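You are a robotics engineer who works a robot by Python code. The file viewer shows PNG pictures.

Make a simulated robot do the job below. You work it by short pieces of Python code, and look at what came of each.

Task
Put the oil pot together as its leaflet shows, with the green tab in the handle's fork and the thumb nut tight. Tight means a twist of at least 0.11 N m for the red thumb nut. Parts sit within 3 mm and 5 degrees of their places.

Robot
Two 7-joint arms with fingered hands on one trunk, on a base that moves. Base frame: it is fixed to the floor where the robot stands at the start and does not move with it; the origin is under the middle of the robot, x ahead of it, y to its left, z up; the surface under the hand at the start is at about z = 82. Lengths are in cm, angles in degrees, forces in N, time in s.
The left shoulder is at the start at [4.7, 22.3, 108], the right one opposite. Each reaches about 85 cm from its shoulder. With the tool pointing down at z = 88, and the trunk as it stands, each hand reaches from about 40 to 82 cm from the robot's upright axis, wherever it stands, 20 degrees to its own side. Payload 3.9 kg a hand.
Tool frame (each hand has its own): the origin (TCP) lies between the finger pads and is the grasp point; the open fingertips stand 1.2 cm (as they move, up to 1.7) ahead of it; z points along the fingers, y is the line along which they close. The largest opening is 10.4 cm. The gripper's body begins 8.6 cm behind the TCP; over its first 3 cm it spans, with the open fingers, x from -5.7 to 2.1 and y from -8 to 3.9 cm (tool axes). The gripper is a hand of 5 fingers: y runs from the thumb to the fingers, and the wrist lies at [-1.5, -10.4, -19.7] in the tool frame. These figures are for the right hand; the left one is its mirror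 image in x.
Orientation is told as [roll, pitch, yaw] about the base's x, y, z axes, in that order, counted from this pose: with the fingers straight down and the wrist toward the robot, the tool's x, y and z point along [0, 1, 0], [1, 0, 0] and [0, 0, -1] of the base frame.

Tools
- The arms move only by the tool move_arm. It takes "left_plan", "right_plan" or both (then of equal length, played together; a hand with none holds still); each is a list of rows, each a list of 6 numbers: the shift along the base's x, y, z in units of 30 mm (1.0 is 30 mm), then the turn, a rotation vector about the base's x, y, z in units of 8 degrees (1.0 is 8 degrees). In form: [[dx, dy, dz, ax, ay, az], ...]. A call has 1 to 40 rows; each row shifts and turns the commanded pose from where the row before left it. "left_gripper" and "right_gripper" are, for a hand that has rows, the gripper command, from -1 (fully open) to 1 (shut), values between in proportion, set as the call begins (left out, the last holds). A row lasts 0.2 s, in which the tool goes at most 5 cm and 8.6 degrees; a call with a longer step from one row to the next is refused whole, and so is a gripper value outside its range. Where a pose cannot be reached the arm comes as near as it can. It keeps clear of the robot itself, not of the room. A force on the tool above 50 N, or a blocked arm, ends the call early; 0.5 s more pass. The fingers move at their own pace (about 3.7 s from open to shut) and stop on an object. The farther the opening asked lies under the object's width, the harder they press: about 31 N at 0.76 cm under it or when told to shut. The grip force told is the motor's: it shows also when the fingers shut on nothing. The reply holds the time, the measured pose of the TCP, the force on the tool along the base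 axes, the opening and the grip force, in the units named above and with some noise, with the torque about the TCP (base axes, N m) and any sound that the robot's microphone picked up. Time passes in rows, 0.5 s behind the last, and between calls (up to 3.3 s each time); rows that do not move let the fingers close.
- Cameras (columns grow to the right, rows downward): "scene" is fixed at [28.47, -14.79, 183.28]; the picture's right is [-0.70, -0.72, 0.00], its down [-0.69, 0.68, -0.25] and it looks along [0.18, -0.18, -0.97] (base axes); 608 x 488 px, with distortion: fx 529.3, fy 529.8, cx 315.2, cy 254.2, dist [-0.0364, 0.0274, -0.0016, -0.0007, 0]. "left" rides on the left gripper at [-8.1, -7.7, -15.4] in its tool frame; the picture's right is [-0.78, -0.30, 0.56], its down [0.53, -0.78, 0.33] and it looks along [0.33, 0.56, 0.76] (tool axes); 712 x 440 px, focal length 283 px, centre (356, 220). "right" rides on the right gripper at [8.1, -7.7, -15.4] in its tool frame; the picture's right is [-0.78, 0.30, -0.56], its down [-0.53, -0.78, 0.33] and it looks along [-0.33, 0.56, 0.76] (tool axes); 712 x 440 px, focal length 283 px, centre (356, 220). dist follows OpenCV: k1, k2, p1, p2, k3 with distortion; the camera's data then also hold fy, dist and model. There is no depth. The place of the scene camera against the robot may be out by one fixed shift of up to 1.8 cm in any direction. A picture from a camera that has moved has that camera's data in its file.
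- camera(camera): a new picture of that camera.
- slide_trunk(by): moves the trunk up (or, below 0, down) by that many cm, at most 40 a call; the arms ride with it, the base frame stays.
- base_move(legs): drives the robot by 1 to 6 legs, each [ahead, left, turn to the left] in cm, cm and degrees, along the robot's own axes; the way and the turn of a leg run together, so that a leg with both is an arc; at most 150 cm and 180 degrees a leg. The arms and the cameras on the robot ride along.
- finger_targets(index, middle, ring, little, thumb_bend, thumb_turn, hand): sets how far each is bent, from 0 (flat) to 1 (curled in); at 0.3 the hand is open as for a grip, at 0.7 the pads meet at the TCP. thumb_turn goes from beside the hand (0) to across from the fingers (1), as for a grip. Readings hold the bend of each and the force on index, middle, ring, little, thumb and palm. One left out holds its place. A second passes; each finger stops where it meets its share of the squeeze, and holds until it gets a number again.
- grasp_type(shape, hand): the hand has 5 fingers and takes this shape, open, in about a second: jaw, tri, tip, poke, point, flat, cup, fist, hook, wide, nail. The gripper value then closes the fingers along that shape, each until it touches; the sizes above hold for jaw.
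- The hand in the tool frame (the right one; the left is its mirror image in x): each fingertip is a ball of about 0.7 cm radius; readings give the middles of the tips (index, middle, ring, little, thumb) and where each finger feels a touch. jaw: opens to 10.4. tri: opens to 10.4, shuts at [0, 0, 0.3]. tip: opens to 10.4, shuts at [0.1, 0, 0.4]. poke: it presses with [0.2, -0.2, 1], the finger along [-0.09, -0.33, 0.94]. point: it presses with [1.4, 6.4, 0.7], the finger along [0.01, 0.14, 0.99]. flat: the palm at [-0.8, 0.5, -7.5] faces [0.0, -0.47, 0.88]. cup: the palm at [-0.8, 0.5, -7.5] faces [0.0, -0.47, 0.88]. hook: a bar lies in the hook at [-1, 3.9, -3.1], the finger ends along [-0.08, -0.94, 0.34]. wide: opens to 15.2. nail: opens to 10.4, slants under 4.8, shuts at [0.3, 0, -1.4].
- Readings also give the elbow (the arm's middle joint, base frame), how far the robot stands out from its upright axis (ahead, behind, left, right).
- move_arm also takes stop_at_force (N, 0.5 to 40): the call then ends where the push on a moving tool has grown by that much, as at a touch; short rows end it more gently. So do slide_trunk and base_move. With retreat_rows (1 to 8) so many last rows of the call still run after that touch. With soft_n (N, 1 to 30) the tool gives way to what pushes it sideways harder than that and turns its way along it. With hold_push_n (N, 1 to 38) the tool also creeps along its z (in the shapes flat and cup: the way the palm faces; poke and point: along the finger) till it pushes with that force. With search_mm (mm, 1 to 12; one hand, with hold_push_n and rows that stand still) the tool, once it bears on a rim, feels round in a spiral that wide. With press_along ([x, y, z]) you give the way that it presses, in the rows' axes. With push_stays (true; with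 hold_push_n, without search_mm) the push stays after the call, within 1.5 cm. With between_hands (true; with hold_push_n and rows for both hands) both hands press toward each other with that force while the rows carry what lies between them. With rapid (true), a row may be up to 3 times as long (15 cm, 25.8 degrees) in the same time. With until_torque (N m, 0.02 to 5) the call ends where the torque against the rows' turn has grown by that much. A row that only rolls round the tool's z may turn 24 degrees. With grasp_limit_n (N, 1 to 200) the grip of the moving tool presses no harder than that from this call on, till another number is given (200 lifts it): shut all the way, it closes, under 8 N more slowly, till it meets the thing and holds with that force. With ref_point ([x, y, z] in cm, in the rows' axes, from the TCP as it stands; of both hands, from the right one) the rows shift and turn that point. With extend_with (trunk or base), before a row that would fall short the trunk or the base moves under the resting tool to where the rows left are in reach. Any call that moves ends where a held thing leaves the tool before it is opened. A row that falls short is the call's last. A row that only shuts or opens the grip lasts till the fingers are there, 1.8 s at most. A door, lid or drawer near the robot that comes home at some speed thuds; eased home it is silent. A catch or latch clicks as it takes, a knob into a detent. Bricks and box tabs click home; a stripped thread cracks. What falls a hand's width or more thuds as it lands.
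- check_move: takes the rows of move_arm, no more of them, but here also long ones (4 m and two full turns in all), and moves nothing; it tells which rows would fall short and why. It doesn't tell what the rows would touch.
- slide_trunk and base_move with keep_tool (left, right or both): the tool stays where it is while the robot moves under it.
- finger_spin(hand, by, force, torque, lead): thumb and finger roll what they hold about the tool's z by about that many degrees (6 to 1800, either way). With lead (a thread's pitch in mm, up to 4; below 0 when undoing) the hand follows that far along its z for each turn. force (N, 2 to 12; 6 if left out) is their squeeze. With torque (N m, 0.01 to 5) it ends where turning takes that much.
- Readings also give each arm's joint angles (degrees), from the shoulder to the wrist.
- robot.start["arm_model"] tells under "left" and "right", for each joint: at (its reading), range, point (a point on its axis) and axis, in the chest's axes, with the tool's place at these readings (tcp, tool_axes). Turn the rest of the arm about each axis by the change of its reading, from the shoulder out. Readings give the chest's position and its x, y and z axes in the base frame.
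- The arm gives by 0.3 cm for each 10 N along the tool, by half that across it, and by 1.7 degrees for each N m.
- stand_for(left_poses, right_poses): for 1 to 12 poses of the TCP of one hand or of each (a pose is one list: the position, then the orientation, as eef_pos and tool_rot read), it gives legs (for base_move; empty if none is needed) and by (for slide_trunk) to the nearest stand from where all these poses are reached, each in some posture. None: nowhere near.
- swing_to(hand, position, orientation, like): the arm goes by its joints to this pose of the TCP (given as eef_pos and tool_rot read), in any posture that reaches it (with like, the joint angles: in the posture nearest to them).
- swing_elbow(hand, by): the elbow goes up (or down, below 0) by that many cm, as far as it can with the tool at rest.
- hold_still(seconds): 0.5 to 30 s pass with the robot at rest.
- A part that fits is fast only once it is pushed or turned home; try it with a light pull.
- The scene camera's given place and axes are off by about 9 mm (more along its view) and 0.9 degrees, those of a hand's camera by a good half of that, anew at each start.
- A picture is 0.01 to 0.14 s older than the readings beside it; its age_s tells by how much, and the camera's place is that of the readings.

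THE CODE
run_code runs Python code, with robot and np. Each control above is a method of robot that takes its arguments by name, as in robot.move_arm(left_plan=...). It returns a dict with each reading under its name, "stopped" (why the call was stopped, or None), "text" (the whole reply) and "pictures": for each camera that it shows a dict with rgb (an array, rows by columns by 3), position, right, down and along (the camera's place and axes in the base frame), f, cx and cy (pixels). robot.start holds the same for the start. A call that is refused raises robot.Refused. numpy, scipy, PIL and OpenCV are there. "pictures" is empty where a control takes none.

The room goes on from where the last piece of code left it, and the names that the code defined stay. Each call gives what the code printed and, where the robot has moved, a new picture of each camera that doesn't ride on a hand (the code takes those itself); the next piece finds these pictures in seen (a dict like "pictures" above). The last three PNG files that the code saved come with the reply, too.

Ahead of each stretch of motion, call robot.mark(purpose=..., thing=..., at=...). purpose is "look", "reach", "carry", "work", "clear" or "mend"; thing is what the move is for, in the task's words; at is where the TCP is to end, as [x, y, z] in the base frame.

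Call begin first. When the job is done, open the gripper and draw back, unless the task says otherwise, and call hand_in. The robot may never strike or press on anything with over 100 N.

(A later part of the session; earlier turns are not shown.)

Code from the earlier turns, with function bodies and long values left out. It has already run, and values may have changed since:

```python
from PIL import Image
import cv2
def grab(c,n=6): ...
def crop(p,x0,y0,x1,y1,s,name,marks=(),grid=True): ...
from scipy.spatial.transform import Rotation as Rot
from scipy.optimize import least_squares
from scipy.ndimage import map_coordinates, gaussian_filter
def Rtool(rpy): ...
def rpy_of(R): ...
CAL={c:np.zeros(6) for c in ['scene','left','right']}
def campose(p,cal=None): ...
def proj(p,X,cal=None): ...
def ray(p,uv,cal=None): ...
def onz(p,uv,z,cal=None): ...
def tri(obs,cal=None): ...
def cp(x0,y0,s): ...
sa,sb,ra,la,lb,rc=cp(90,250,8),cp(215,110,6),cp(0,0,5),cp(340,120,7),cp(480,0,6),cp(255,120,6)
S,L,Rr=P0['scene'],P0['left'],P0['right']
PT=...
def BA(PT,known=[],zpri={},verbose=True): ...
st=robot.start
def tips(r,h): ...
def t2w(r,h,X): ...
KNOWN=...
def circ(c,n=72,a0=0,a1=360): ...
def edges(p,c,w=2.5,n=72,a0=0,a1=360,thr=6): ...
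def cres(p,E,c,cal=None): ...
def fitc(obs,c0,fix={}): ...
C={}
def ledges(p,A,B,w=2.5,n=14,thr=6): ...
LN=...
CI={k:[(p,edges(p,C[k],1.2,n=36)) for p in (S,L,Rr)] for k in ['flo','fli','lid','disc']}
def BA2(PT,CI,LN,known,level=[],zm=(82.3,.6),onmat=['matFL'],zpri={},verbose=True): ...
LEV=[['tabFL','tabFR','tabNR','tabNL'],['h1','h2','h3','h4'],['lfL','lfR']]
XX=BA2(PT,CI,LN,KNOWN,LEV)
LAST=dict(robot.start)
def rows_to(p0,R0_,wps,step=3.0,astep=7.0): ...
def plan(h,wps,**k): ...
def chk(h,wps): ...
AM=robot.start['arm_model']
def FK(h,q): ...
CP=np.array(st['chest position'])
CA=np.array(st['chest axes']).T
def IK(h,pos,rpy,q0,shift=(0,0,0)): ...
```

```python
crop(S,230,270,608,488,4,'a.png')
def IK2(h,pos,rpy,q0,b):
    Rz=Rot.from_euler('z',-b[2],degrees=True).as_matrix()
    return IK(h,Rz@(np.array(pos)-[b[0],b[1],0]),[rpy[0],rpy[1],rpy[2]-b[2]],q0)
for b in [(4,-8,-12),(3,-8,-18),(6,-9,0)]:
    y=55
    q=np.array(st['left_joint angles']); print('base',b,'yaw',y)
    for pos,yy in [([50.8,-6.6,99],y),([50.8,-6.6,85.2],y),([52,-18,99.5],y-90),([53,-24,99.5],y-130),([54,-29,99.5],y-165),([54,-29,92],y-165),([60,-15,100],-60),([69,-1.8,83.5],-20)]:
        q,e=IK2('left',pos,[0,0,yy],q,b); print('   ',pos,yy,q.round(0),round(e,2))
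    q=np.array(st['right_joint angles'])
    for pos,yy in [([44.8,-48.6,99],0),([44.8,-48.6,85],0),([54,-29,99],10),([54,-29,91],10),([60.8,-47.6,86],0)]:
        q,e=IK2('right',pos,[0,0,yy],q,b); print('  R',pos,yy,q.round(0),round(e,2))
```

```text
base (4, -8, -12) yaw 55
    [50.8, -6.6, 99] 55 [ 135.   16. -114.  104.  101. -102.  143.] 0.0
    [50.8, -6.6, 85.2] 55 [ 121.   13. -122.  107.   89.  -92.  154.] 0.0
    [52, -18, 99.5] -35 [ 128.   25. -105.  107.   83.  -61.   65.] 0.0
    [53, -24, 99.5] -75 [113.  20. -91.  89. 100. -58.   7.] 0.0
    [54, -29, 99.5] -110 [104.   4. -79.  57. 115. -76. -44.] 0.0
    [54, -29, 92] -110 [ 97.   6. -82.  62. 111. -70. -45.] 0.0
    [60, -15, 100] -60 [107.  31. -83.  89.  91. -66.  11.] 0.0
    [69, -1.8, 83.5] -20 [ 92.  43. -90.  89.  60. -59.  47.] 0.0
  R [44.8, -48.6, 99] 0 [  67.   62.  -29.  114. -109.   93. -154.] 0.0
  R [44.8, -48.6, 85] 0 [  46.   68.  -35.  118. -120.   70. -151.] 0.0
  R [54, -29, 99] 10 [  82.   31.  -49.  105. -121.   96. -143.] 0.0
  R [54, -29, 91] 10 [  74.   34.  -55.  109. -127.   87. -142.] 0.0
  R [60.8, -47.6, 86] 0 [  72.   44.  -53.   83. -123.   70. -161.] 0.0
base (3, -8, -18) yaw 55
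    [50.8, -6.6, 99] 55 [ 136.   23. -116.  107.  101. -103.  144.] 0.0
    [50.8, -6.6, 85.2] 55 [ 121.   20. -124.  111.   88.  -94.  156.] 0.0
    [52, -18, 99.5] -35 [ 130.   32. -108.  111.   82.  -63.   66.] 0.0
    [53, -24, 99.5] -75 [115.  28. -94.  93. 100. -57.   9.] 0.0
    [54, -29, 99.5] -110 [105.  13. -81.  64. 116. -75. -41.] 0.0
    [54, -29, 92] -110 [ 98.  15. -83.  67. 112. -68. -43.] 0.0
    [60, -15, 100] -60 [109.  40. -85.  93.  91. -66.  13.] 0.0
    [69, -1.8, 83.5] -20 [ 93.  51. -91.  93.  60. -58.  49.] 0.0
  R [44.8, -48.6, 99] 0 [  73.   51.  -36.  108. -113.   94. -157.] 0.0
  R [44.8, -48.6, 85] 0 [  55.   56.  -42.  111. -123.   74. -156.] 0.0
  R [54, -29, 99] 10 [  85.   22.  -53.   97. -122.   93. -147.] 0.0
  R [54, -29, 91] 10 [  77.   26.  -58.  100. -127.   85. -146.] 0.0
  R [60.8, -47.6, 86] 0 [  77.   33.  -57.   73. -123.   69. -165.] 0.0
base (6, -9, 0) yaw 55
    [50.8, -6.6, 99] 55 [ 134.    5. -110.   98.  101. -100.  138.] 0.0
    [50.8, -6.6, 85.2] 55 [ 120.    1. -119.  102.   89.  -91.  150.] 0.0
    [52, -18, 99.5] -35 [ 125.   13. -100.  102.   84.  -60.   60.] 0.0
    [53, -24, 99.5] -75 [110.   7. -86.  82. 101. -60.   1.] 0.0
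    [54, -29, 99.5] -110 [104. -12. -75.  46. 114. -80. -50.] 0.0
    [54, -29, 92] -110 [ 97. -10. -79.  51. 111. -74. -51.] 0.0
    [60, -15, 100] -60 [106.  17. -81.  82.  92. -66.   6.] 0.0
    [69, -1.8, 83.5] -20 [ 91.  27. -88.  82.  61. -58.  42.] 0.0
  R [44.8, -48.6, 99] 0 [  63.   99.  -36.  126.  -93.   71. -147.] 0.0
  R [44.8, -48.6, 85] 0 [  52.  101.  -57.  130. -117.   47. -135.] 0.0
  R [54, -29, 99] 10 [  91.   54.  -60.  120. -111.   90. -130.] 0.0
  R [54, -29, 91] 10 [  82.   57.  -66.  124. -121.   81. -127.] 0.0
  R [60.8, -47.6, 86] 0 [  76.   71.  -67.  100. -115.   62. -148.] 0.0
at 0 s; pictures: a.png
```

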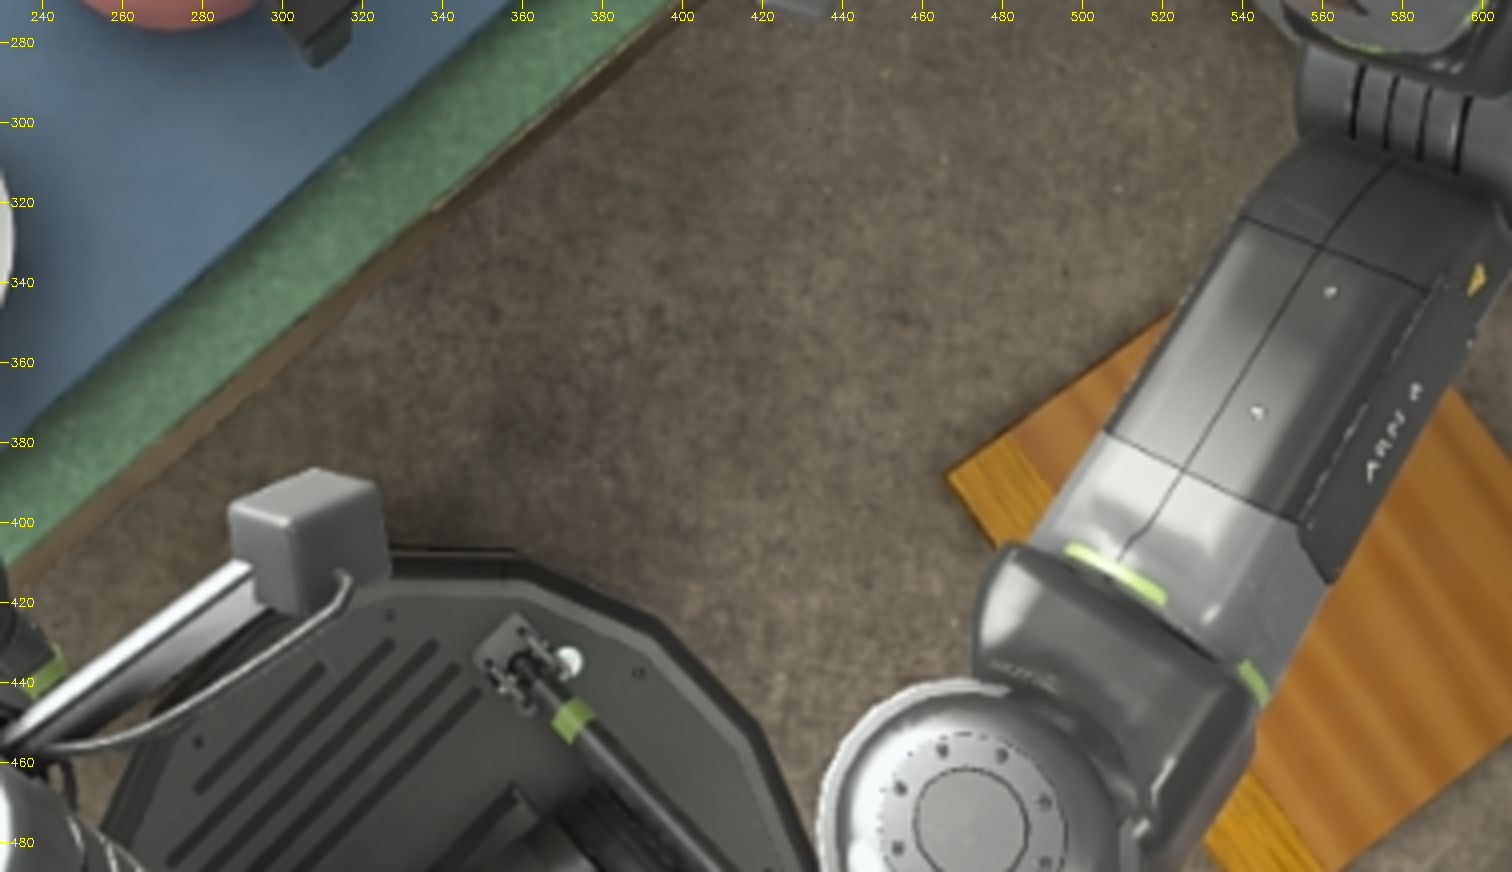

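```python
def upd(r,h=None):
    LAST.update(r)
    for hh in ([h] if h else ['left','right']):
        print(hh,'t',r['time'],'pos',r[hh+'_eef_pos'],'rot',r[hh+'_tool_rot'],'F',r[hh+'_contact_force'],'T',r[hh+'_torque'],'gap',r[hh+'_finger_gap'],'grip',r[hh+'_gripper_force'],'ff',r[hh+'_finger forces'])
    if r['stopped']: print('STOPPED',r['stopped'])
    ex={k:v for k,v in r.items() if k not in robot.start}
    if ex: print(ex)
    return r
def gv(g): return float(np.clip(1-2*g/10.4,-1,1))
def go(h,wps,gap=None,step=3.0,astep=7.0,still=0,**k):
    a={h+'_plan':plan(h,wps,step=step,astep=astep)+[[0]*6]*still}
    if gap is not None: a[h+'_gripper']=gv(gap)
    return upd(robot.move_arm(**a,**k),h)
def pic(c,n=6):
    p=grab(c,n); p['name']=c; p['st']={k:v for k,v in LAST.items() if k!='pictures'}; return p
robot.mark(purpose='reach',thing='strainer basket',at=[50.8,-6.6,85.7])
r=upd(robot.base_move(legs=[[6,-12,0]],keep_tool='left'))
print(r['robot x, y, heading'],r['left_joint angles'],r['chest position'])
R1=pic('right')
y=58
print(chk('left',[([50.8,-6.6,97],[0,0,y]),([50.8,-6.6,85.2],None),([50.8,-6.6,99.5],[0,0,y-20]),([52.4,-18,99.5],[0,0,y-90]),([54,-29,99.5],[0,0,y-165]),([54,-29,92],None)]))
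crop(R1,0,0,712,440,2,'a.png')
```

```text
left t 3.6 pos [36.29, -5.72, 118.54] rot [0.1, 0.1, 0.0] F [-1.2, -0.3, 0.9] T [0.02, -0.01, -0.01] gap 10.37 grip 0.1 ff [0.0, 0.0, 0.0, 0.0, 0.0, 0.0]
right t 3.6 pos [44.11, -54.31, 109.43] rot [0.2, 0.0, 0.0] F [-1.0, 0.4, -0.9] T [0.03, 0.01, 0.0] gap 10.39 grip 0.1 ff [0.0, 0.0, 0.1, 0.0, 0.0, 0.0]
[5.89, -11.82, 0.1] [148.5, 30.2, -76.0, 115.6, 110.5, -103.2, 89.2] [6.71, -12.02, 108.32]
every row is in reach
left fingertips at the last pose, as now bent (base frame): [[51.8, -34.2, 91.9], [53.4, -34.8, 91.8], [55.0, -35.4, 92.2], [56.6, -35.5, 94.1], [55.8, -23.2, 92.0]]
at 4 s; pictures: scene, a.png
```

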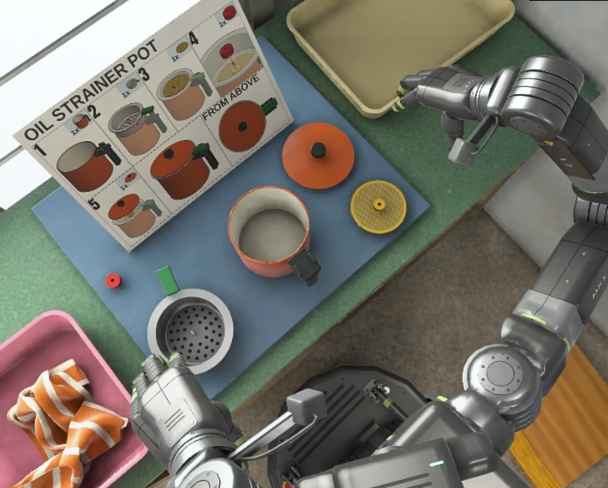

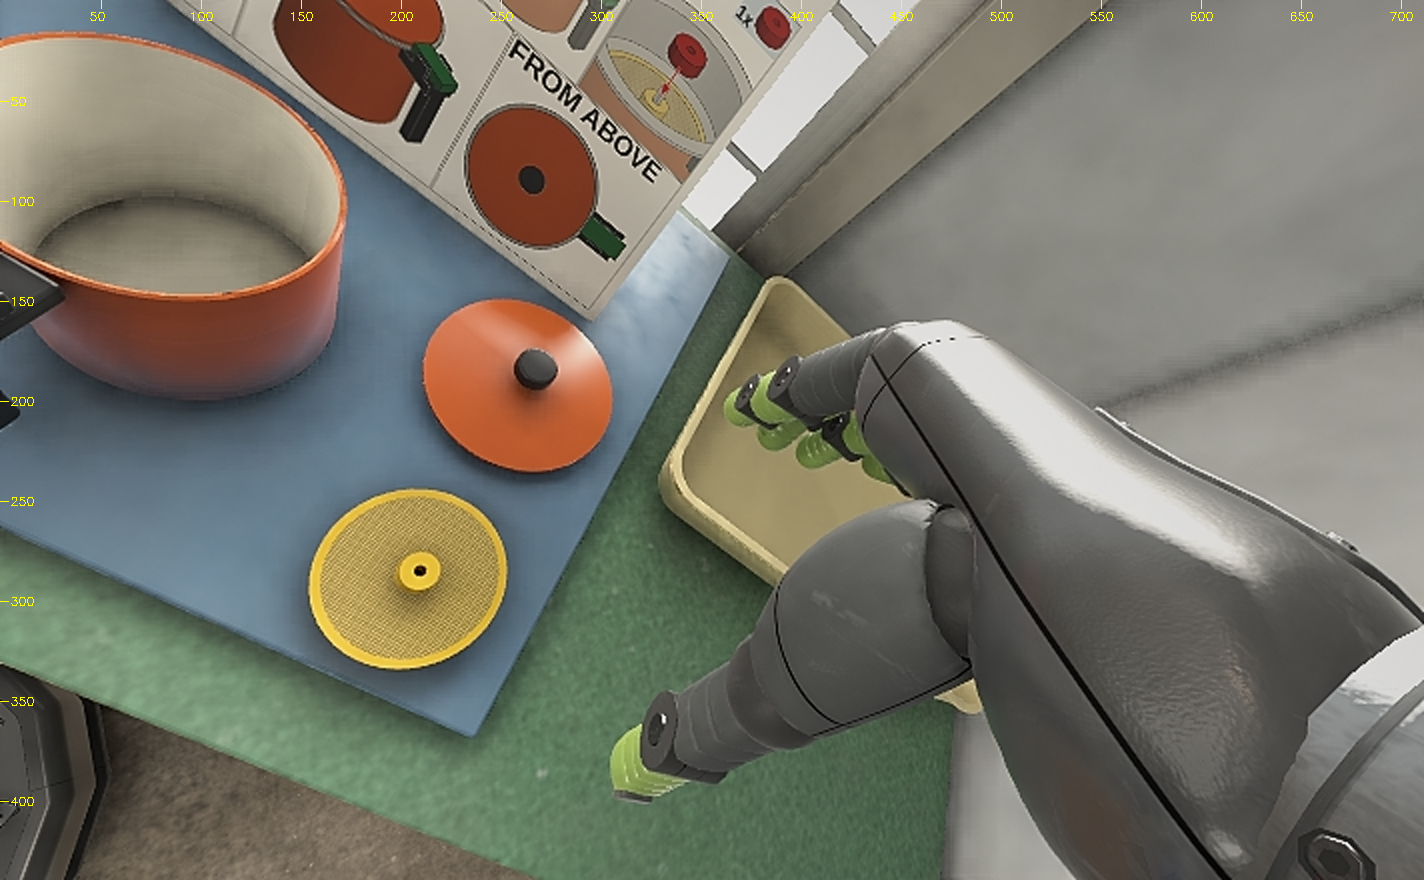

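```python
robot.mark(purpose='reach',thing='strainer basket',at=[50.8,-6.6,85.2])
upd(robot.grasp_type(shape='tip',hand='left'),'left')
r=go('left',[([48,-6.5,100],[0,0,46]),([50.8,-6.6,92],[0,0,58])],gap=3.0)
print(r['left_fingertips'],r['left_joint angles'])
L1=pic('left'); S1=pic('scene')
crop(L1,0,0,712,440,2,'a.png',[proj(L1,circ(C['flo'])),proj(L1,circ(C['fli'])),proj(L1,XX['post']),proj(L1,tips(r,'left'))])
```

```text
left t 4.5 pos [36.29, -5.68, 118.55] rot [0.1, 0.0, 0.0] F [-0.2, -0.2, -0.1] T [-0.04, -0.01, 0.0] gap 10.33 grip 0.0 ff [0.1, 0.0, 0.0, 0.0, 0.0, 0.0]
left t 7.8 pos [50.73, -6.36, 92.14] rot [0.3, 0.1, 57.9] F [0.2, -0.9, 0.6] T [0.0, 0.01, -0.03] gap 2.83 grip 0.0 ff [0.1, 0.0, 0.0, 0.1, 0.0, 0.0]
{"left joints allow a turn about the tool's z of": [300.0, -70.0]}
[[0.0, 2.22, 0.37], [0.91, -0.46, -4.64], [2.58, -0.7, -5.42], [3.68, -0.83, -6.17], [0.01, -2.35, 0.27]] [126.4, 8.7, -113.3, 104.9, 93.8, -97.2, 145.8]
at 8 s; pictures: scene, a.png
```

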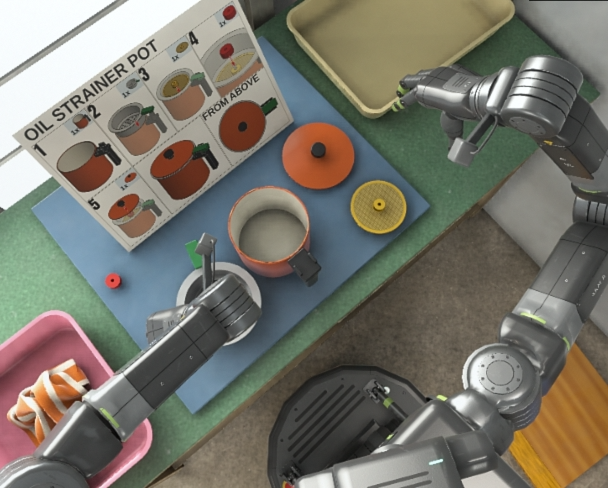

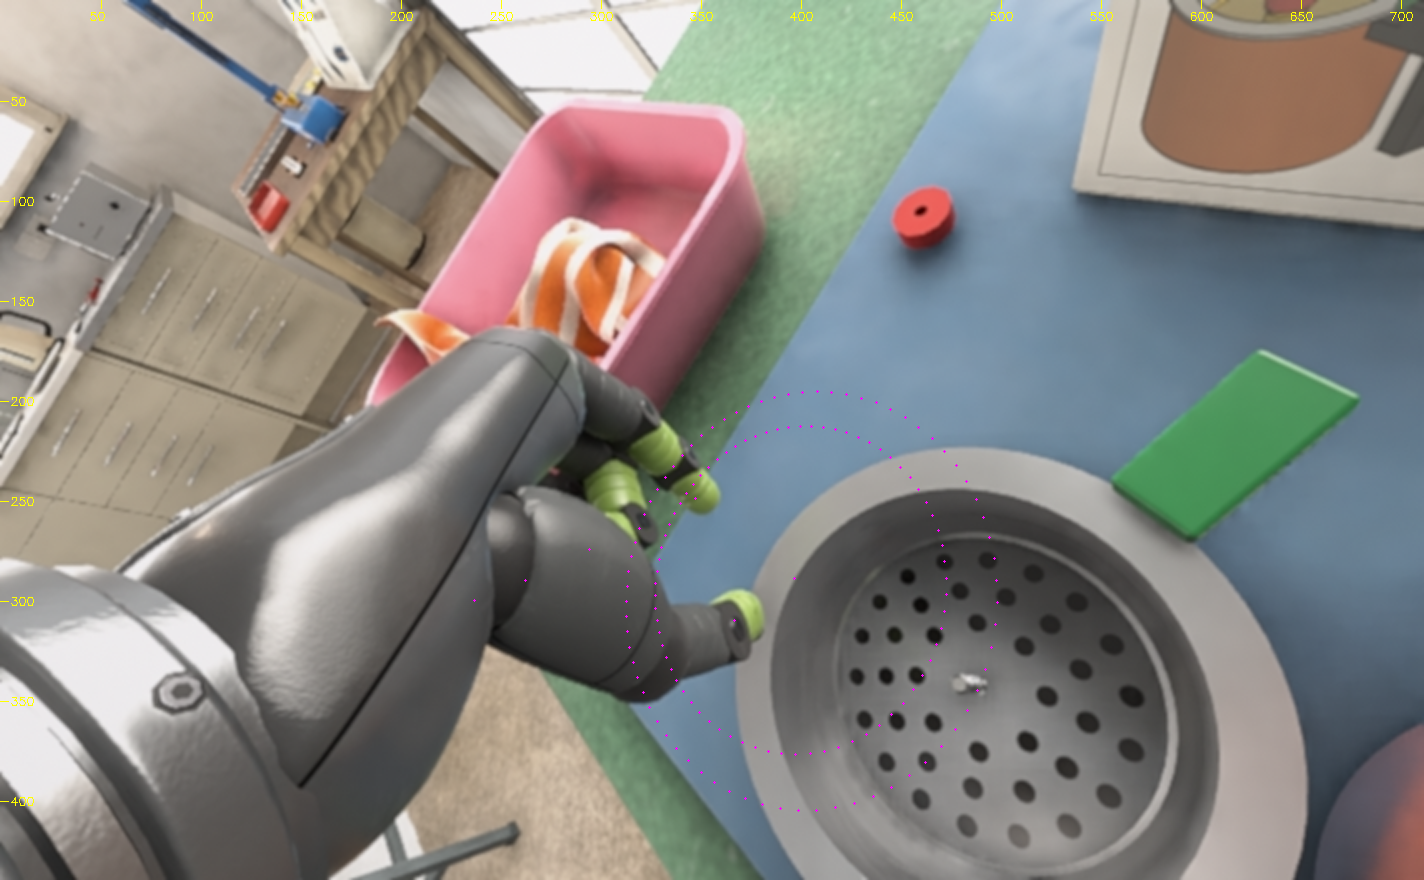

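```python
print(r['text'])
a=np.hstack([cv2.resize(p['rgb'][170:488,0:330],None,fx=2.5,fy=2.5,interpolation=cv2.INTER_CUBIC) for p in (S,S1)])
Image.fromarray(a).save('a.png')
crop(L1,400,160,700,440,5,'b.png')
crop(L1,420,60,600,140,8,'c.png',[proj(L1,XX['nut']),proj(L1,XX['lfL'])])
```

```text
time: 7.8
left_eef_pos: [50.73, -6.36, 92.14]
left_tool_rot: [0.3, 0.1, 57.9]
left_contact_force: [0.2, -0.9, 0.6]
left_torque: [0.0, 0.01, -0.03]
left_finger_gap: 2.83
left_gripper_force: 0.0
left_shape: tip
left_bend: [0.58, 0.93, 0.95, 0.96, 0.59, 1.0]
left_finger forces: [0.1, 0.0, 0.0, 0.1, 0.0, 0.0]
left_fingertips: [[0.0, 2.22, 0.37], [0.91, -0.46, -4.64], [2.58, -0.7, -5.42], [3.68, -0.83, -6.17], [0.01, -2.35, 0.27]]
left_joint angles: [126.4, 8.7, -113.3, 104.9, 93.8, -97.2, 145.8]
left_elbow: [39.6, 13.62, 123.01]
right_eef_pos: [44.22, -54.37, 109.38]
right_tool_rot: [0.2, 0.1, 0.0]
right_contact_force: [-0.2, 0.0, 0.4]
right_torque: [0.0, 0.05, -0.02]
right_finger_gap: 10.39
right_gripper_force: 0.1
right_shape: jaw
right_bend: [0.3, 0.3, 0.3, 0.3, 0.3, 0.97]
right_finger forces: [0.1, 0.0, 0.1, 0.1, 0.1, 0.1]
right_fingertips: [[0.58, 5.77, 0.31], [-1.1, 5.89, 0.44], [-2.78, 5.83, -0.01], [-4.26, 5.76, -1.94], [0.0, -5.97, 0.2]]
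right_joint angles: [68.5, 82.0, -12.7, 113.3, -92.2, 103.5, -154.4]
right_elbow: [16.11, -66.3, 107.4]
left joints allow a turn about the tool's z of: [300.0, -70.0]
trunk travel left (down, up): [-20.1, 19.0]
robot x, y, heading: [5.89, -11.81, 0.1]
stands out: [48.8, 41.4, 31.7, 61.8]
chest position: [6.79, -12.07, 108.42]
chest axes: [[0.9914, 0.0002, -0.131], [0.0001, 1.0, 0.0021], [0.131, -0.0021, 0.9914]]
at 8 s; pictures: a.png, b.png, c.png
```

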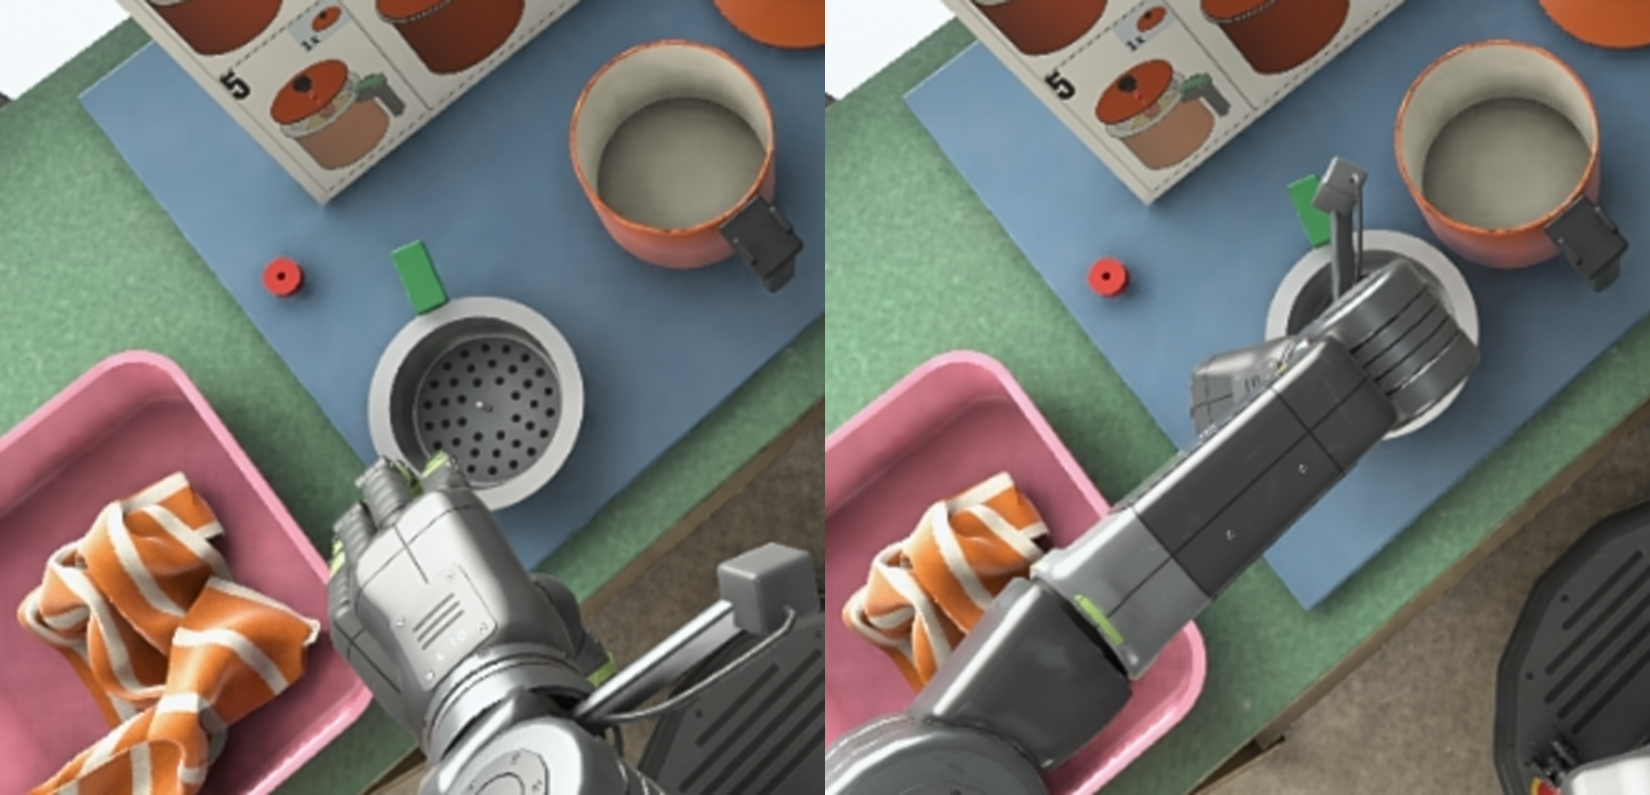

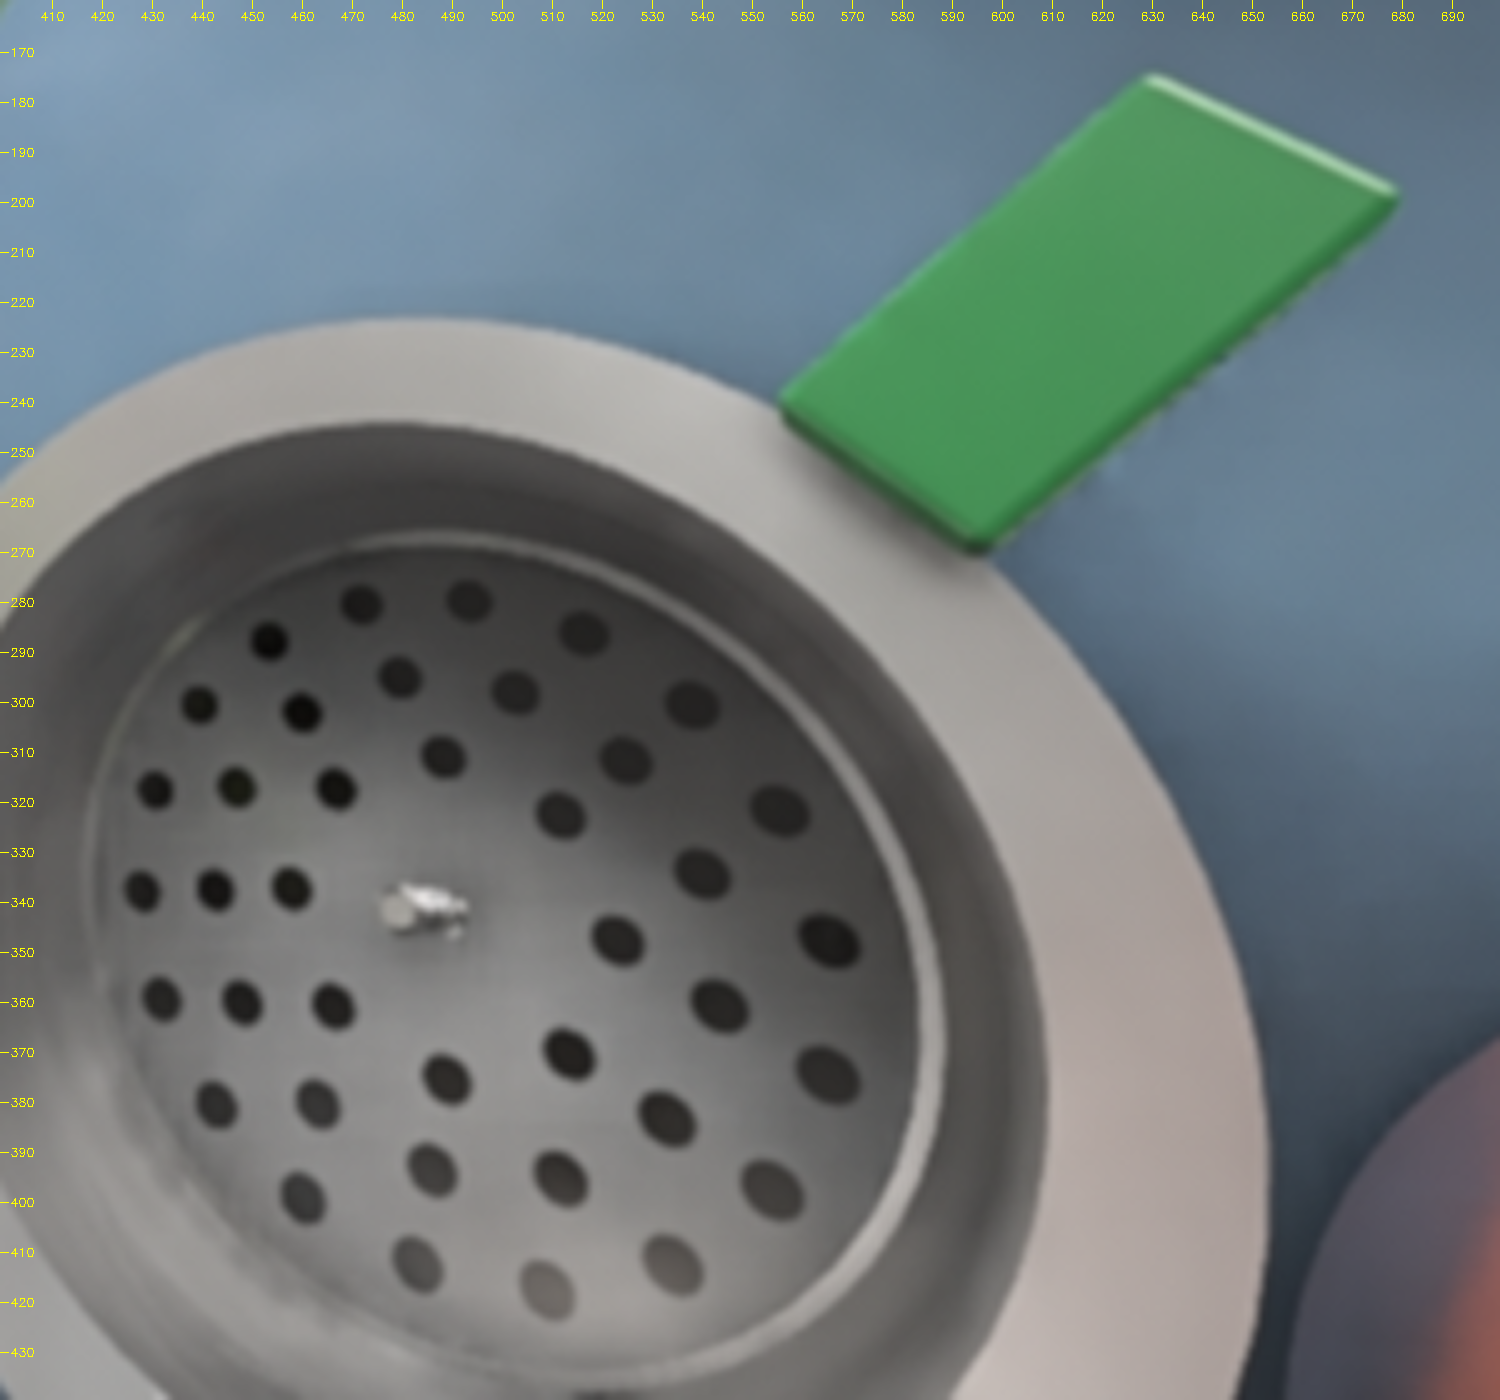

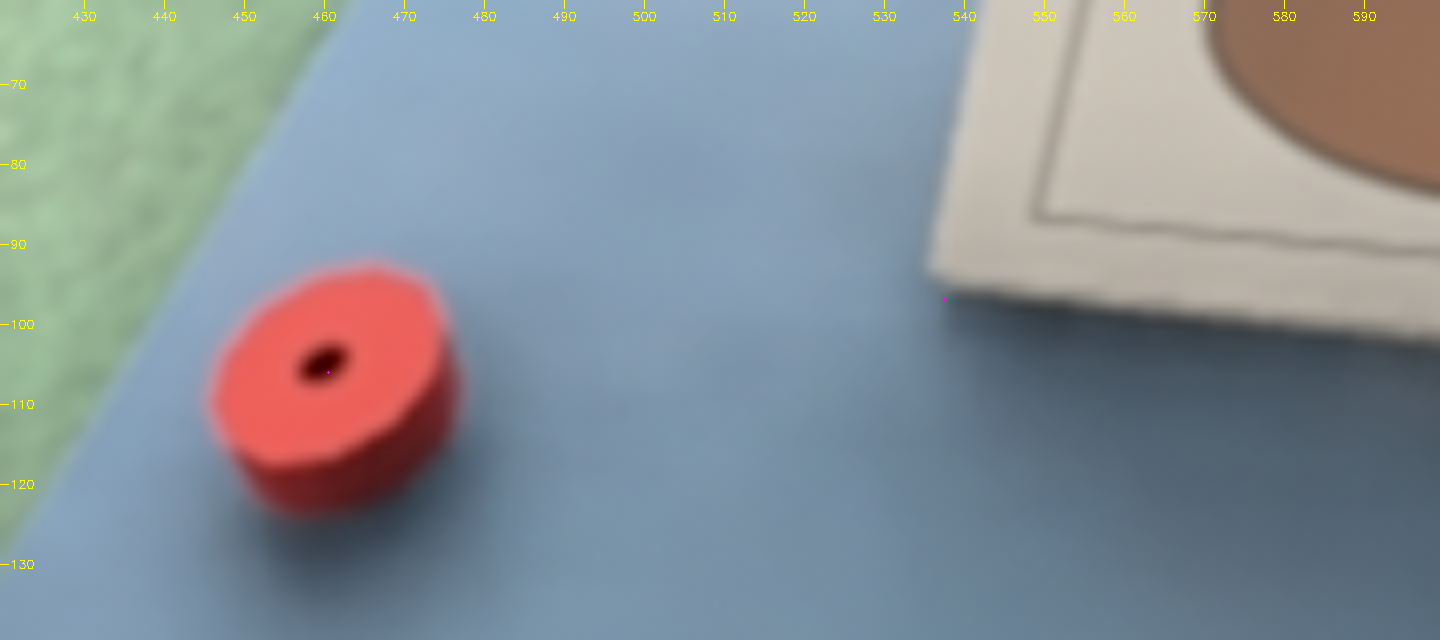

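```python
l1c=cp(420,60,8); l1b=cp(400,160,5); h2=cp(0,0,2)
PT['nut'].append((L1,l1c(323,363))); PT['lfL'].append((L1,l1c(932,280)))
PT['hub'].append((R1,h2(420,571))); PT['lfknob'].append((R1,h2(532,180))); PT['lfRi'].append((R1,h2(589,309)))
PT['matNR']=[(R1,h2(474,737)),(S1,np.array([429.3,206.3]))]
PT['tab2FL']=[(L1,l1b(1148,72)),(S1,np.array([(1287-825)/2.5-.5,170+185/2.5-.5]))]
for k in ('lid','disc'): CI[k].append((R1,edges(R1,C[k],2.5,n=36)))
for k,pts in (('flo',[(420,317),(1270,1170),(20,460),(1120,720),(100,1355)]),('fli',[(390,421),(1050,1090),(20,600),(850,640)])):
    c,e=fitc([(L1,[l1b(*u) for u in pts])],C[k]+[0,-7,0,0],{3:C[k][3]}); print(k,c,e)
    C[k+'2']=c; CI[k+'2']=[(L1,edges(L1,c,2,n=48))]
CI['flo2'].append((S1,edges(S1,C['flo2'],1.5,n=24,a0=-130,a1=30)))
del CI['fli2']
XX=BA2(PT,CI,LN,KNOWN,[LEV[0]+['tab2FL']]+LEV[1:],zm=(82.3,1.),onmat=['matFL','matNR'])
print(fitc([(L1,edges(L1,C['flo2'],2))],C['flo2'],{3:C['flo'][3]}),fitc([(L1,edges(L1,C['fli2'],2))],C['fli2'],{3:C['fli'][3]}))
print('post',onz(L1,l1b(397,909),XX['post'][2]))
T=onz(L1,[l1b(1148,72),l1b(1400,195),l1b(982,545),l1b(779,402)],XX['tabFL'][2]);print(T)
d=T[:2].mean(0)-T[2:].mean(0);print(np.degrees(np.arctan2(d[1],d[0])))
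H=[l1b(*u) for u in [(443,757),(560,816),(618,941),(569,1055),(447,1080),(334,1006),(292,888),(336,789)]]
print(onz(L1,H,83.0).mean(0))
```

```text
flo [ 51.09285013 -13.55082139  87.91515044   7.67253593] 0.012160949444163965
fli [ 51.05420899 -13.6375773   88.03239755   6.1279394 ] 0.06910477369088139
{'scene': array([ 0.8 , -0.39,  1.69, -0.45, -0.12, -0.63]), 'left': array([ 0.08, -0.01, -0.09,  0.43,  0.17, -0.5 ]), 'right': array([-0.14,  0.02,  0.99,  0.27,  0.18,  0.03])} 60.75924132179803 zmat 83.3252910711686
nut [68.88 -1.84 84.66] [[-0.1, 0.0], [0.2, 0.0], [-0.0, -0.0]]
tabFL [62.99 -9.3  88.8 ] [[-0.0, 0.1], [0.0, 0.0], [0.1, -0.0]]
tabFR [ 62.31 -11.43  88.79] [[-0.1, -0.0], [0.3, -0.0], [-0.0, -0.1]]
tabNR [57.57 -9.97 88.81] [[-0.0, 0.1], [-0.1, 0.3], [0.2, 0.0]]
tabNL [58.24 -7.89 88.79] [[-0.1, 0.0], [0.6, 0.1], [0.0, -0.2]]
post [50.82 -6.63 86.63] [[0.1, 0.2], [0.1, 0.5], [0.2, -0.2]]
h1 [ 46.93 -26.99  94.25] [[-0.3, 0.3], [0.4, -0.1], [-0.0, -0.1]]
h2 [ 46.81 -30.44  94.3 ] [[0.0, -0.4], [-0.5, 0.2], [0.0, 0.7]]
h3 [ 42.14 -30.34  94.27] [[0.2, 0.1], [0.0, 0.8], [0.3, -0.3]]
h4 [ 42.24 -26.71  94.24] [[-0.1, 1.0], [0.3, -0.4], [-0.0, -0.1]]
hub [ 44.69 -48.25  86.25] [[0.1, 0.2], [0.0, 0.1], [0.1, -0.1]]
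knob [ 60.61 -47.35  87.23] [[-0.1, 0.0], [0.1, 0.4], [0.6, -0.2]]
lfR [ 69.75 -49.19  83.8 ] [[0.2, 0.2], [-0.4, -1.0], [-0.2, 0.2]]
lfRi [ 70.1  -48.35  84.6 ] [[-0.5, 0.4], [0.1, -0.1], [0.2, -0.2], [0.0, 0.3]]
lfL [71.29 -7.61 83.81] [[-0.1, -0.0], [-0.4, 0.3], [-0.1, -0.2], [0.3, 0.2]]
lfknob [ 73.28 -39.31  89.48] [[-0.2, 0.2], [0.1, 0.0], [0.2, -0.2], [-0.0, 0.2]]
matFL [91.89  1.04 83.33] [[-0.1, -0.1], [0.1, 0.2]]
lfTL [ 86.21  -8.27 109.77] [[0.3, -0.3], [-0.5, 0.3]]
matNR [ 38.03 -56.3   83.32] [[-0.4, -0.1], [0.6, -0.9]]
tab2FL [ 63.28 -16.19  88.79] [[0.1, -0.0], [-0.1, 0.6]]
flo [50.76 -6.69 88.11  7.63] [np.float64(0.17), np.float64(0.16), np.float64(0.07)]
fli [50.81 -6.69 87.99  6.09] [np.float64(0.14), np.float64(0.22), np.float64(0.17)]
lid [ 60.68 -47.39  84.4    7.19] [np.float64(0.07), np.float64(0.2), np.float64(0.16), np.float64(0.16)]
disc [ 44.74 -48.29  84.75   5.41] [np.float64(0.15), np.float64(0.33), np.float64(0.14), np.float64(0.11)]
flo2 [ 51.14 -13.57  87.82   7.64] [np.float64(0.13), np.float64(0.18)]
(array([ 51.13999557, -13.57686323,  87.84066382,   7.63056015]), np.float64(0.11349628511387493)) (array([ 51.15178538, -13.61809415,  88.013412  ,   6.09446787]), np.float64(0.08878032097076956))
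post [[ 51.16992147 -13.58150657  86.63193383]]
[[ 63.27698858 -16.1859858   88.7964031 ]
 [ 62.56707228 -18.33471375  88.7964031 ]
 [ 57.88355992 -16.90465904  88.7964031 ]
 [ 58.53863231 -14.76451922  88.7964031 ]]
-16.838399169237757
[ 51.10338081 -13.49920878  83.        ]
at 8 s; pictures: none, as the robot has not moved
```

```python
robot.mark(purpose='reach',thing='strainer basket',at=[51.15,-13.58,85.7])
r=go('left',[([51.1,-12.6,90.5],[0,0,58],2.2),([51.15,-13.58,88.6],None,1.5),([51.15,-13.58,85.7],None,1.0)],gap=2.0)
print(r['left_fingertips'],r['left_joint angles'])
L2=pic('left')
post=np.array([[51.15,-13.58,z] for z in np.arange(83.5,86.6,.5)])
crop(L2,280,200,480,380,6,'a.png',[proj(L2,post),proj(L2,tips(r,'left')),proj(L2,t2w(r,'left',[0,0,.35]))])
print(fitc([(L2,edges(L2,C['flo2'],4))],C['flo2'],{3:C['flo'][3]}),fitc([(L2,edges(L2,C['fli2'],4))],C['fli2'],{3:C['fli'][3]}))
```

```text
left t 9.8 pos [51.33, -13.82, 85.7] rot [-0.5, -0.3, 57.9] F [0.5, 0.7, -0.3] T [0.0, 0.0, 0.02] gap 1.87 grip 0.0 ff [0.1, 0.0, 0.0, 0.1, 0.0, 0.0]
{"left joints allow a turn about the tool's z of": [120.0, -50.0]}
[[0.03, 1.61, 0.41], [0.91, -0.46, -4.64], [2.58, -0.7, -5.42], [3.61, -0.73, -6.24], [0.01, -1.8, 0.28]] [109.9, -2.1, -107.6, 92.6, 83.0, -103.8, 149.7]
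(array([ 51.10386308, -13.53636959,  87.86811582,   7.63056015]), np.float64(0.16666051190387451)) (array([ 51.11134452, -13.62320995,  87.95105164,   6.09446787]), np.float64(0.10890610102569886))
at 10 s; pictures: scene, a.png
```

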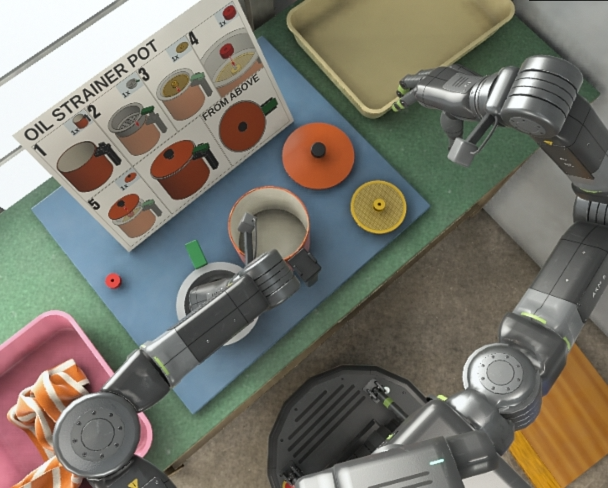

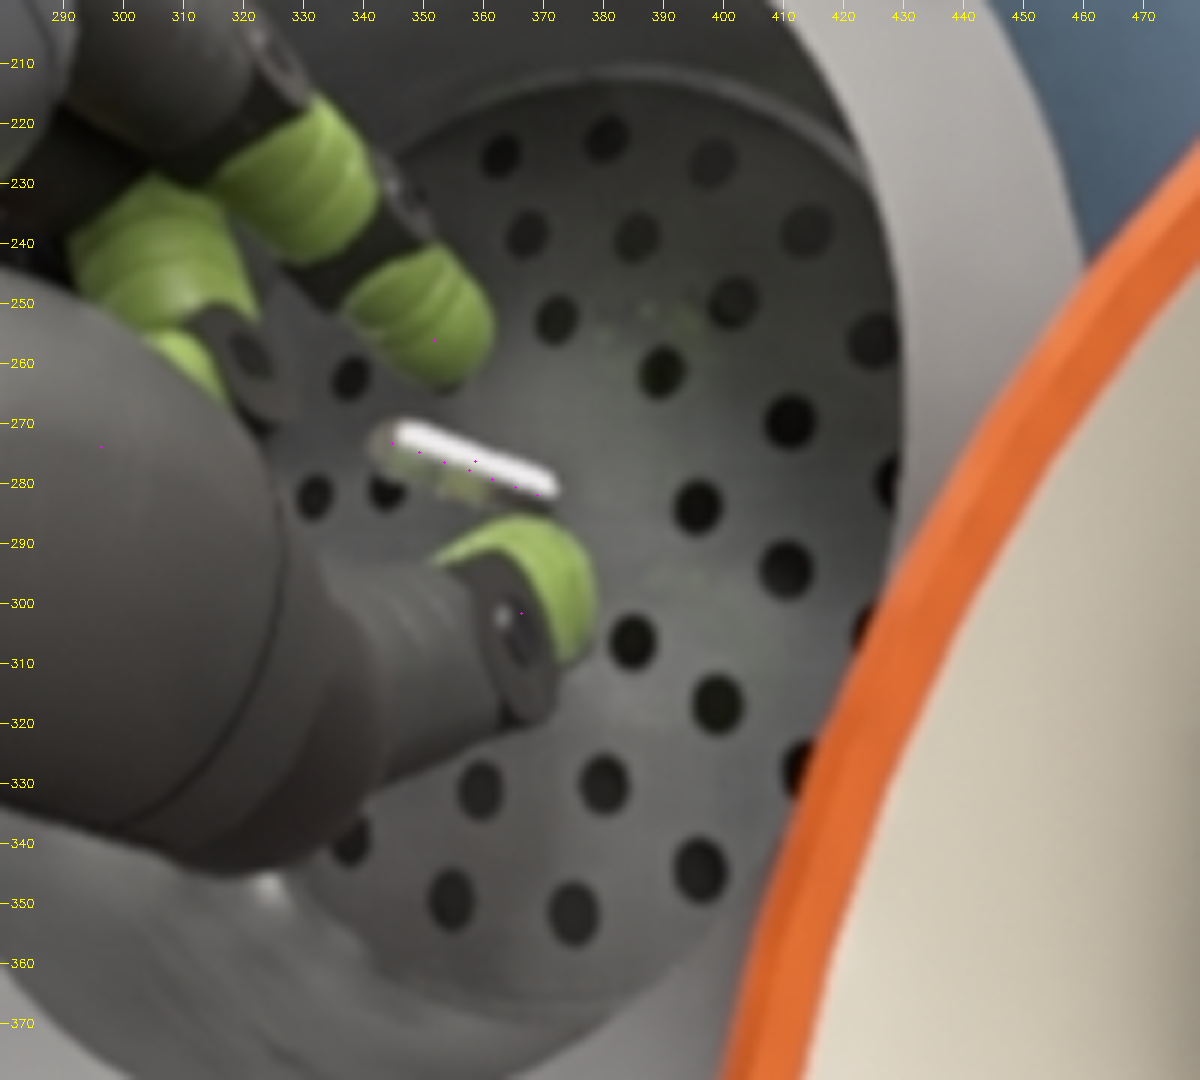

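```python
r=go('left',[([51.13,-13.58,85.7],[0,0,58])])
r=upd(robot.move_arm(left_plan=[[0]*6]*3,left_gripper=1,grasp_limit_n=22),'left')
print(r['left_fingertips'])
L3=pic('left')
crop(L3,280,200,480,380,6,'a.png',[proj(L3,post),proj(L3,tips(r,'left'))])
print(fitc([(L3,edges(L3,C['flo2'],4))],C['flo2'],{3:C['flo'][3]}),fitc([(L3,edges(L3,C['fli2'],4))],C['fli2'],{3:C['fli'][3]}))
```

```text
left t 10.2 pos [51.19, -13.48, 85.63] rot [0.3, 0.0, 58.4] F [0.1, 0.2, -0.2] T [0.0, -0.01, 0.0] gap 1.87 grip 0.0 ff [0.1, 0.0, 0.0, 0.0, 0.0, 0.0]
{"left joints allow a turn about the tool's z of": [120.0, -50.0]}
left t 12.1 pos [51.08, -13.38, 85.75] rot [0.3, 0.0, 58.4] F [0.1, 0.2, -0.2] T [0.01, 0.0, -0.01] gap 0.12 grip 22.2 ff [19.8, 0.0, 0.0, 0.1, 19.7, 0.0]
{'left_mean force': [-0.06, -0.26, 0.1], 'left_touch': [[-0.13, 0.15, 0.5], None, None, None, [0.13, -0.5, 0.19]], 'right_mean force': [-0.1, 0.12, 0.08], "left joints allow a turn about the tool's z of": [120.0, -50.0]}
[[-0.13, 0.51, 0.36], [0.9, -0.34, -5.57], [2.41, -0.68, -6.31], [3.57, -0.85, -6.8], [0.09, -0.76, 0.16]]
(array([ 51.012867  , -13.3809227 ,  87.82736889,   7.63056015]), np.float64(0.19589916943002839)) (array([ 51.04796863, -13.49205914,  87.92382206,   6.09446787]), np.float64(0.1732884135231651))
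at 12 s; pictures: scene, a.png
```

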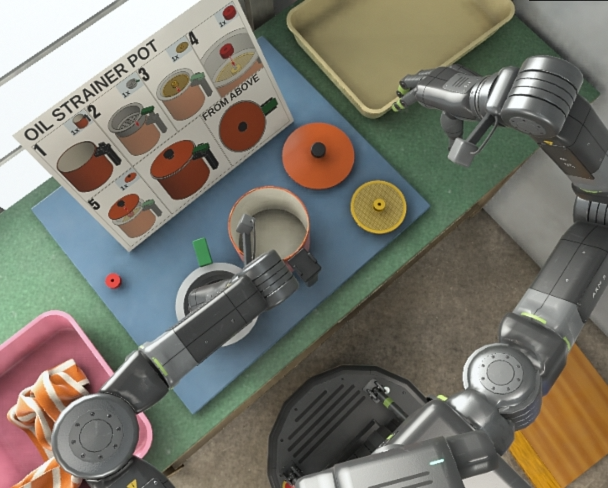

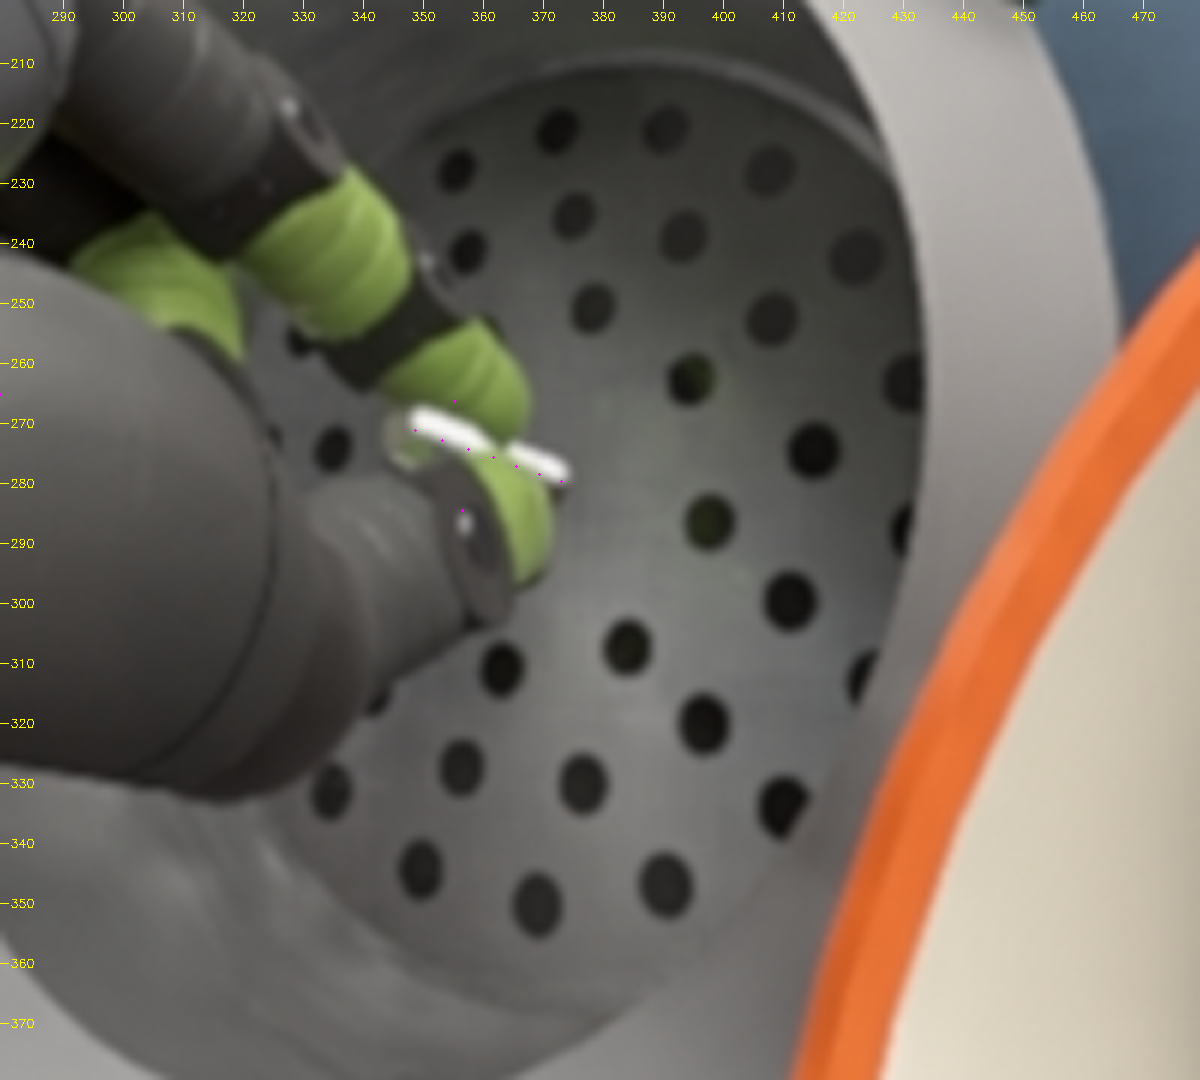

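```python
robot.mark(purpose='carry',thing='strainer basket',at=[53.9,-29,92.6])
r=go('left',[([51.08,-13.3,86.5],None,.8),([51.0,-12.9,89.5],None,1.5)])
print(r['left_fingertips'],r['left_joint angles'])
L4=pic('left')
Image.fromarray(np.vstack([cv2.resize(p['rgb'][100:440,200:712],None,fx=2,fy=2) for p in (L3,L4)])).save('a.png')
```

```text
left t 13.4 pos [50.98, -12.81, 89.32] rot [0.3, 0.1, 58.4] F [0.2, -0.6, -1.7] T [0.0, 0.02, 0.0] gap 0.11 grip 22.0 ff [19.7, 0.0, 0.1, 0.0, 19.5, 0.1]
{'left_touch': [[-0.05, 0.31, 0.37], None, None, None, [0.02, -0.36, 0.29]], "left joints allow a turn about the tool's z of": [300.0, -50.0]}
[[-0.05, 0.61, 0.34], [0.84, -0.32, -5.92], [2.5, -0.43, -6.55], [3.7, -0.56, -7.08], [0.09, -0.76, 0.16]] [116.4, -0.7, -107.4, 94.2, 89.3, -103.5, 148.2]
at 13 s; pictures: scene, a.png
```

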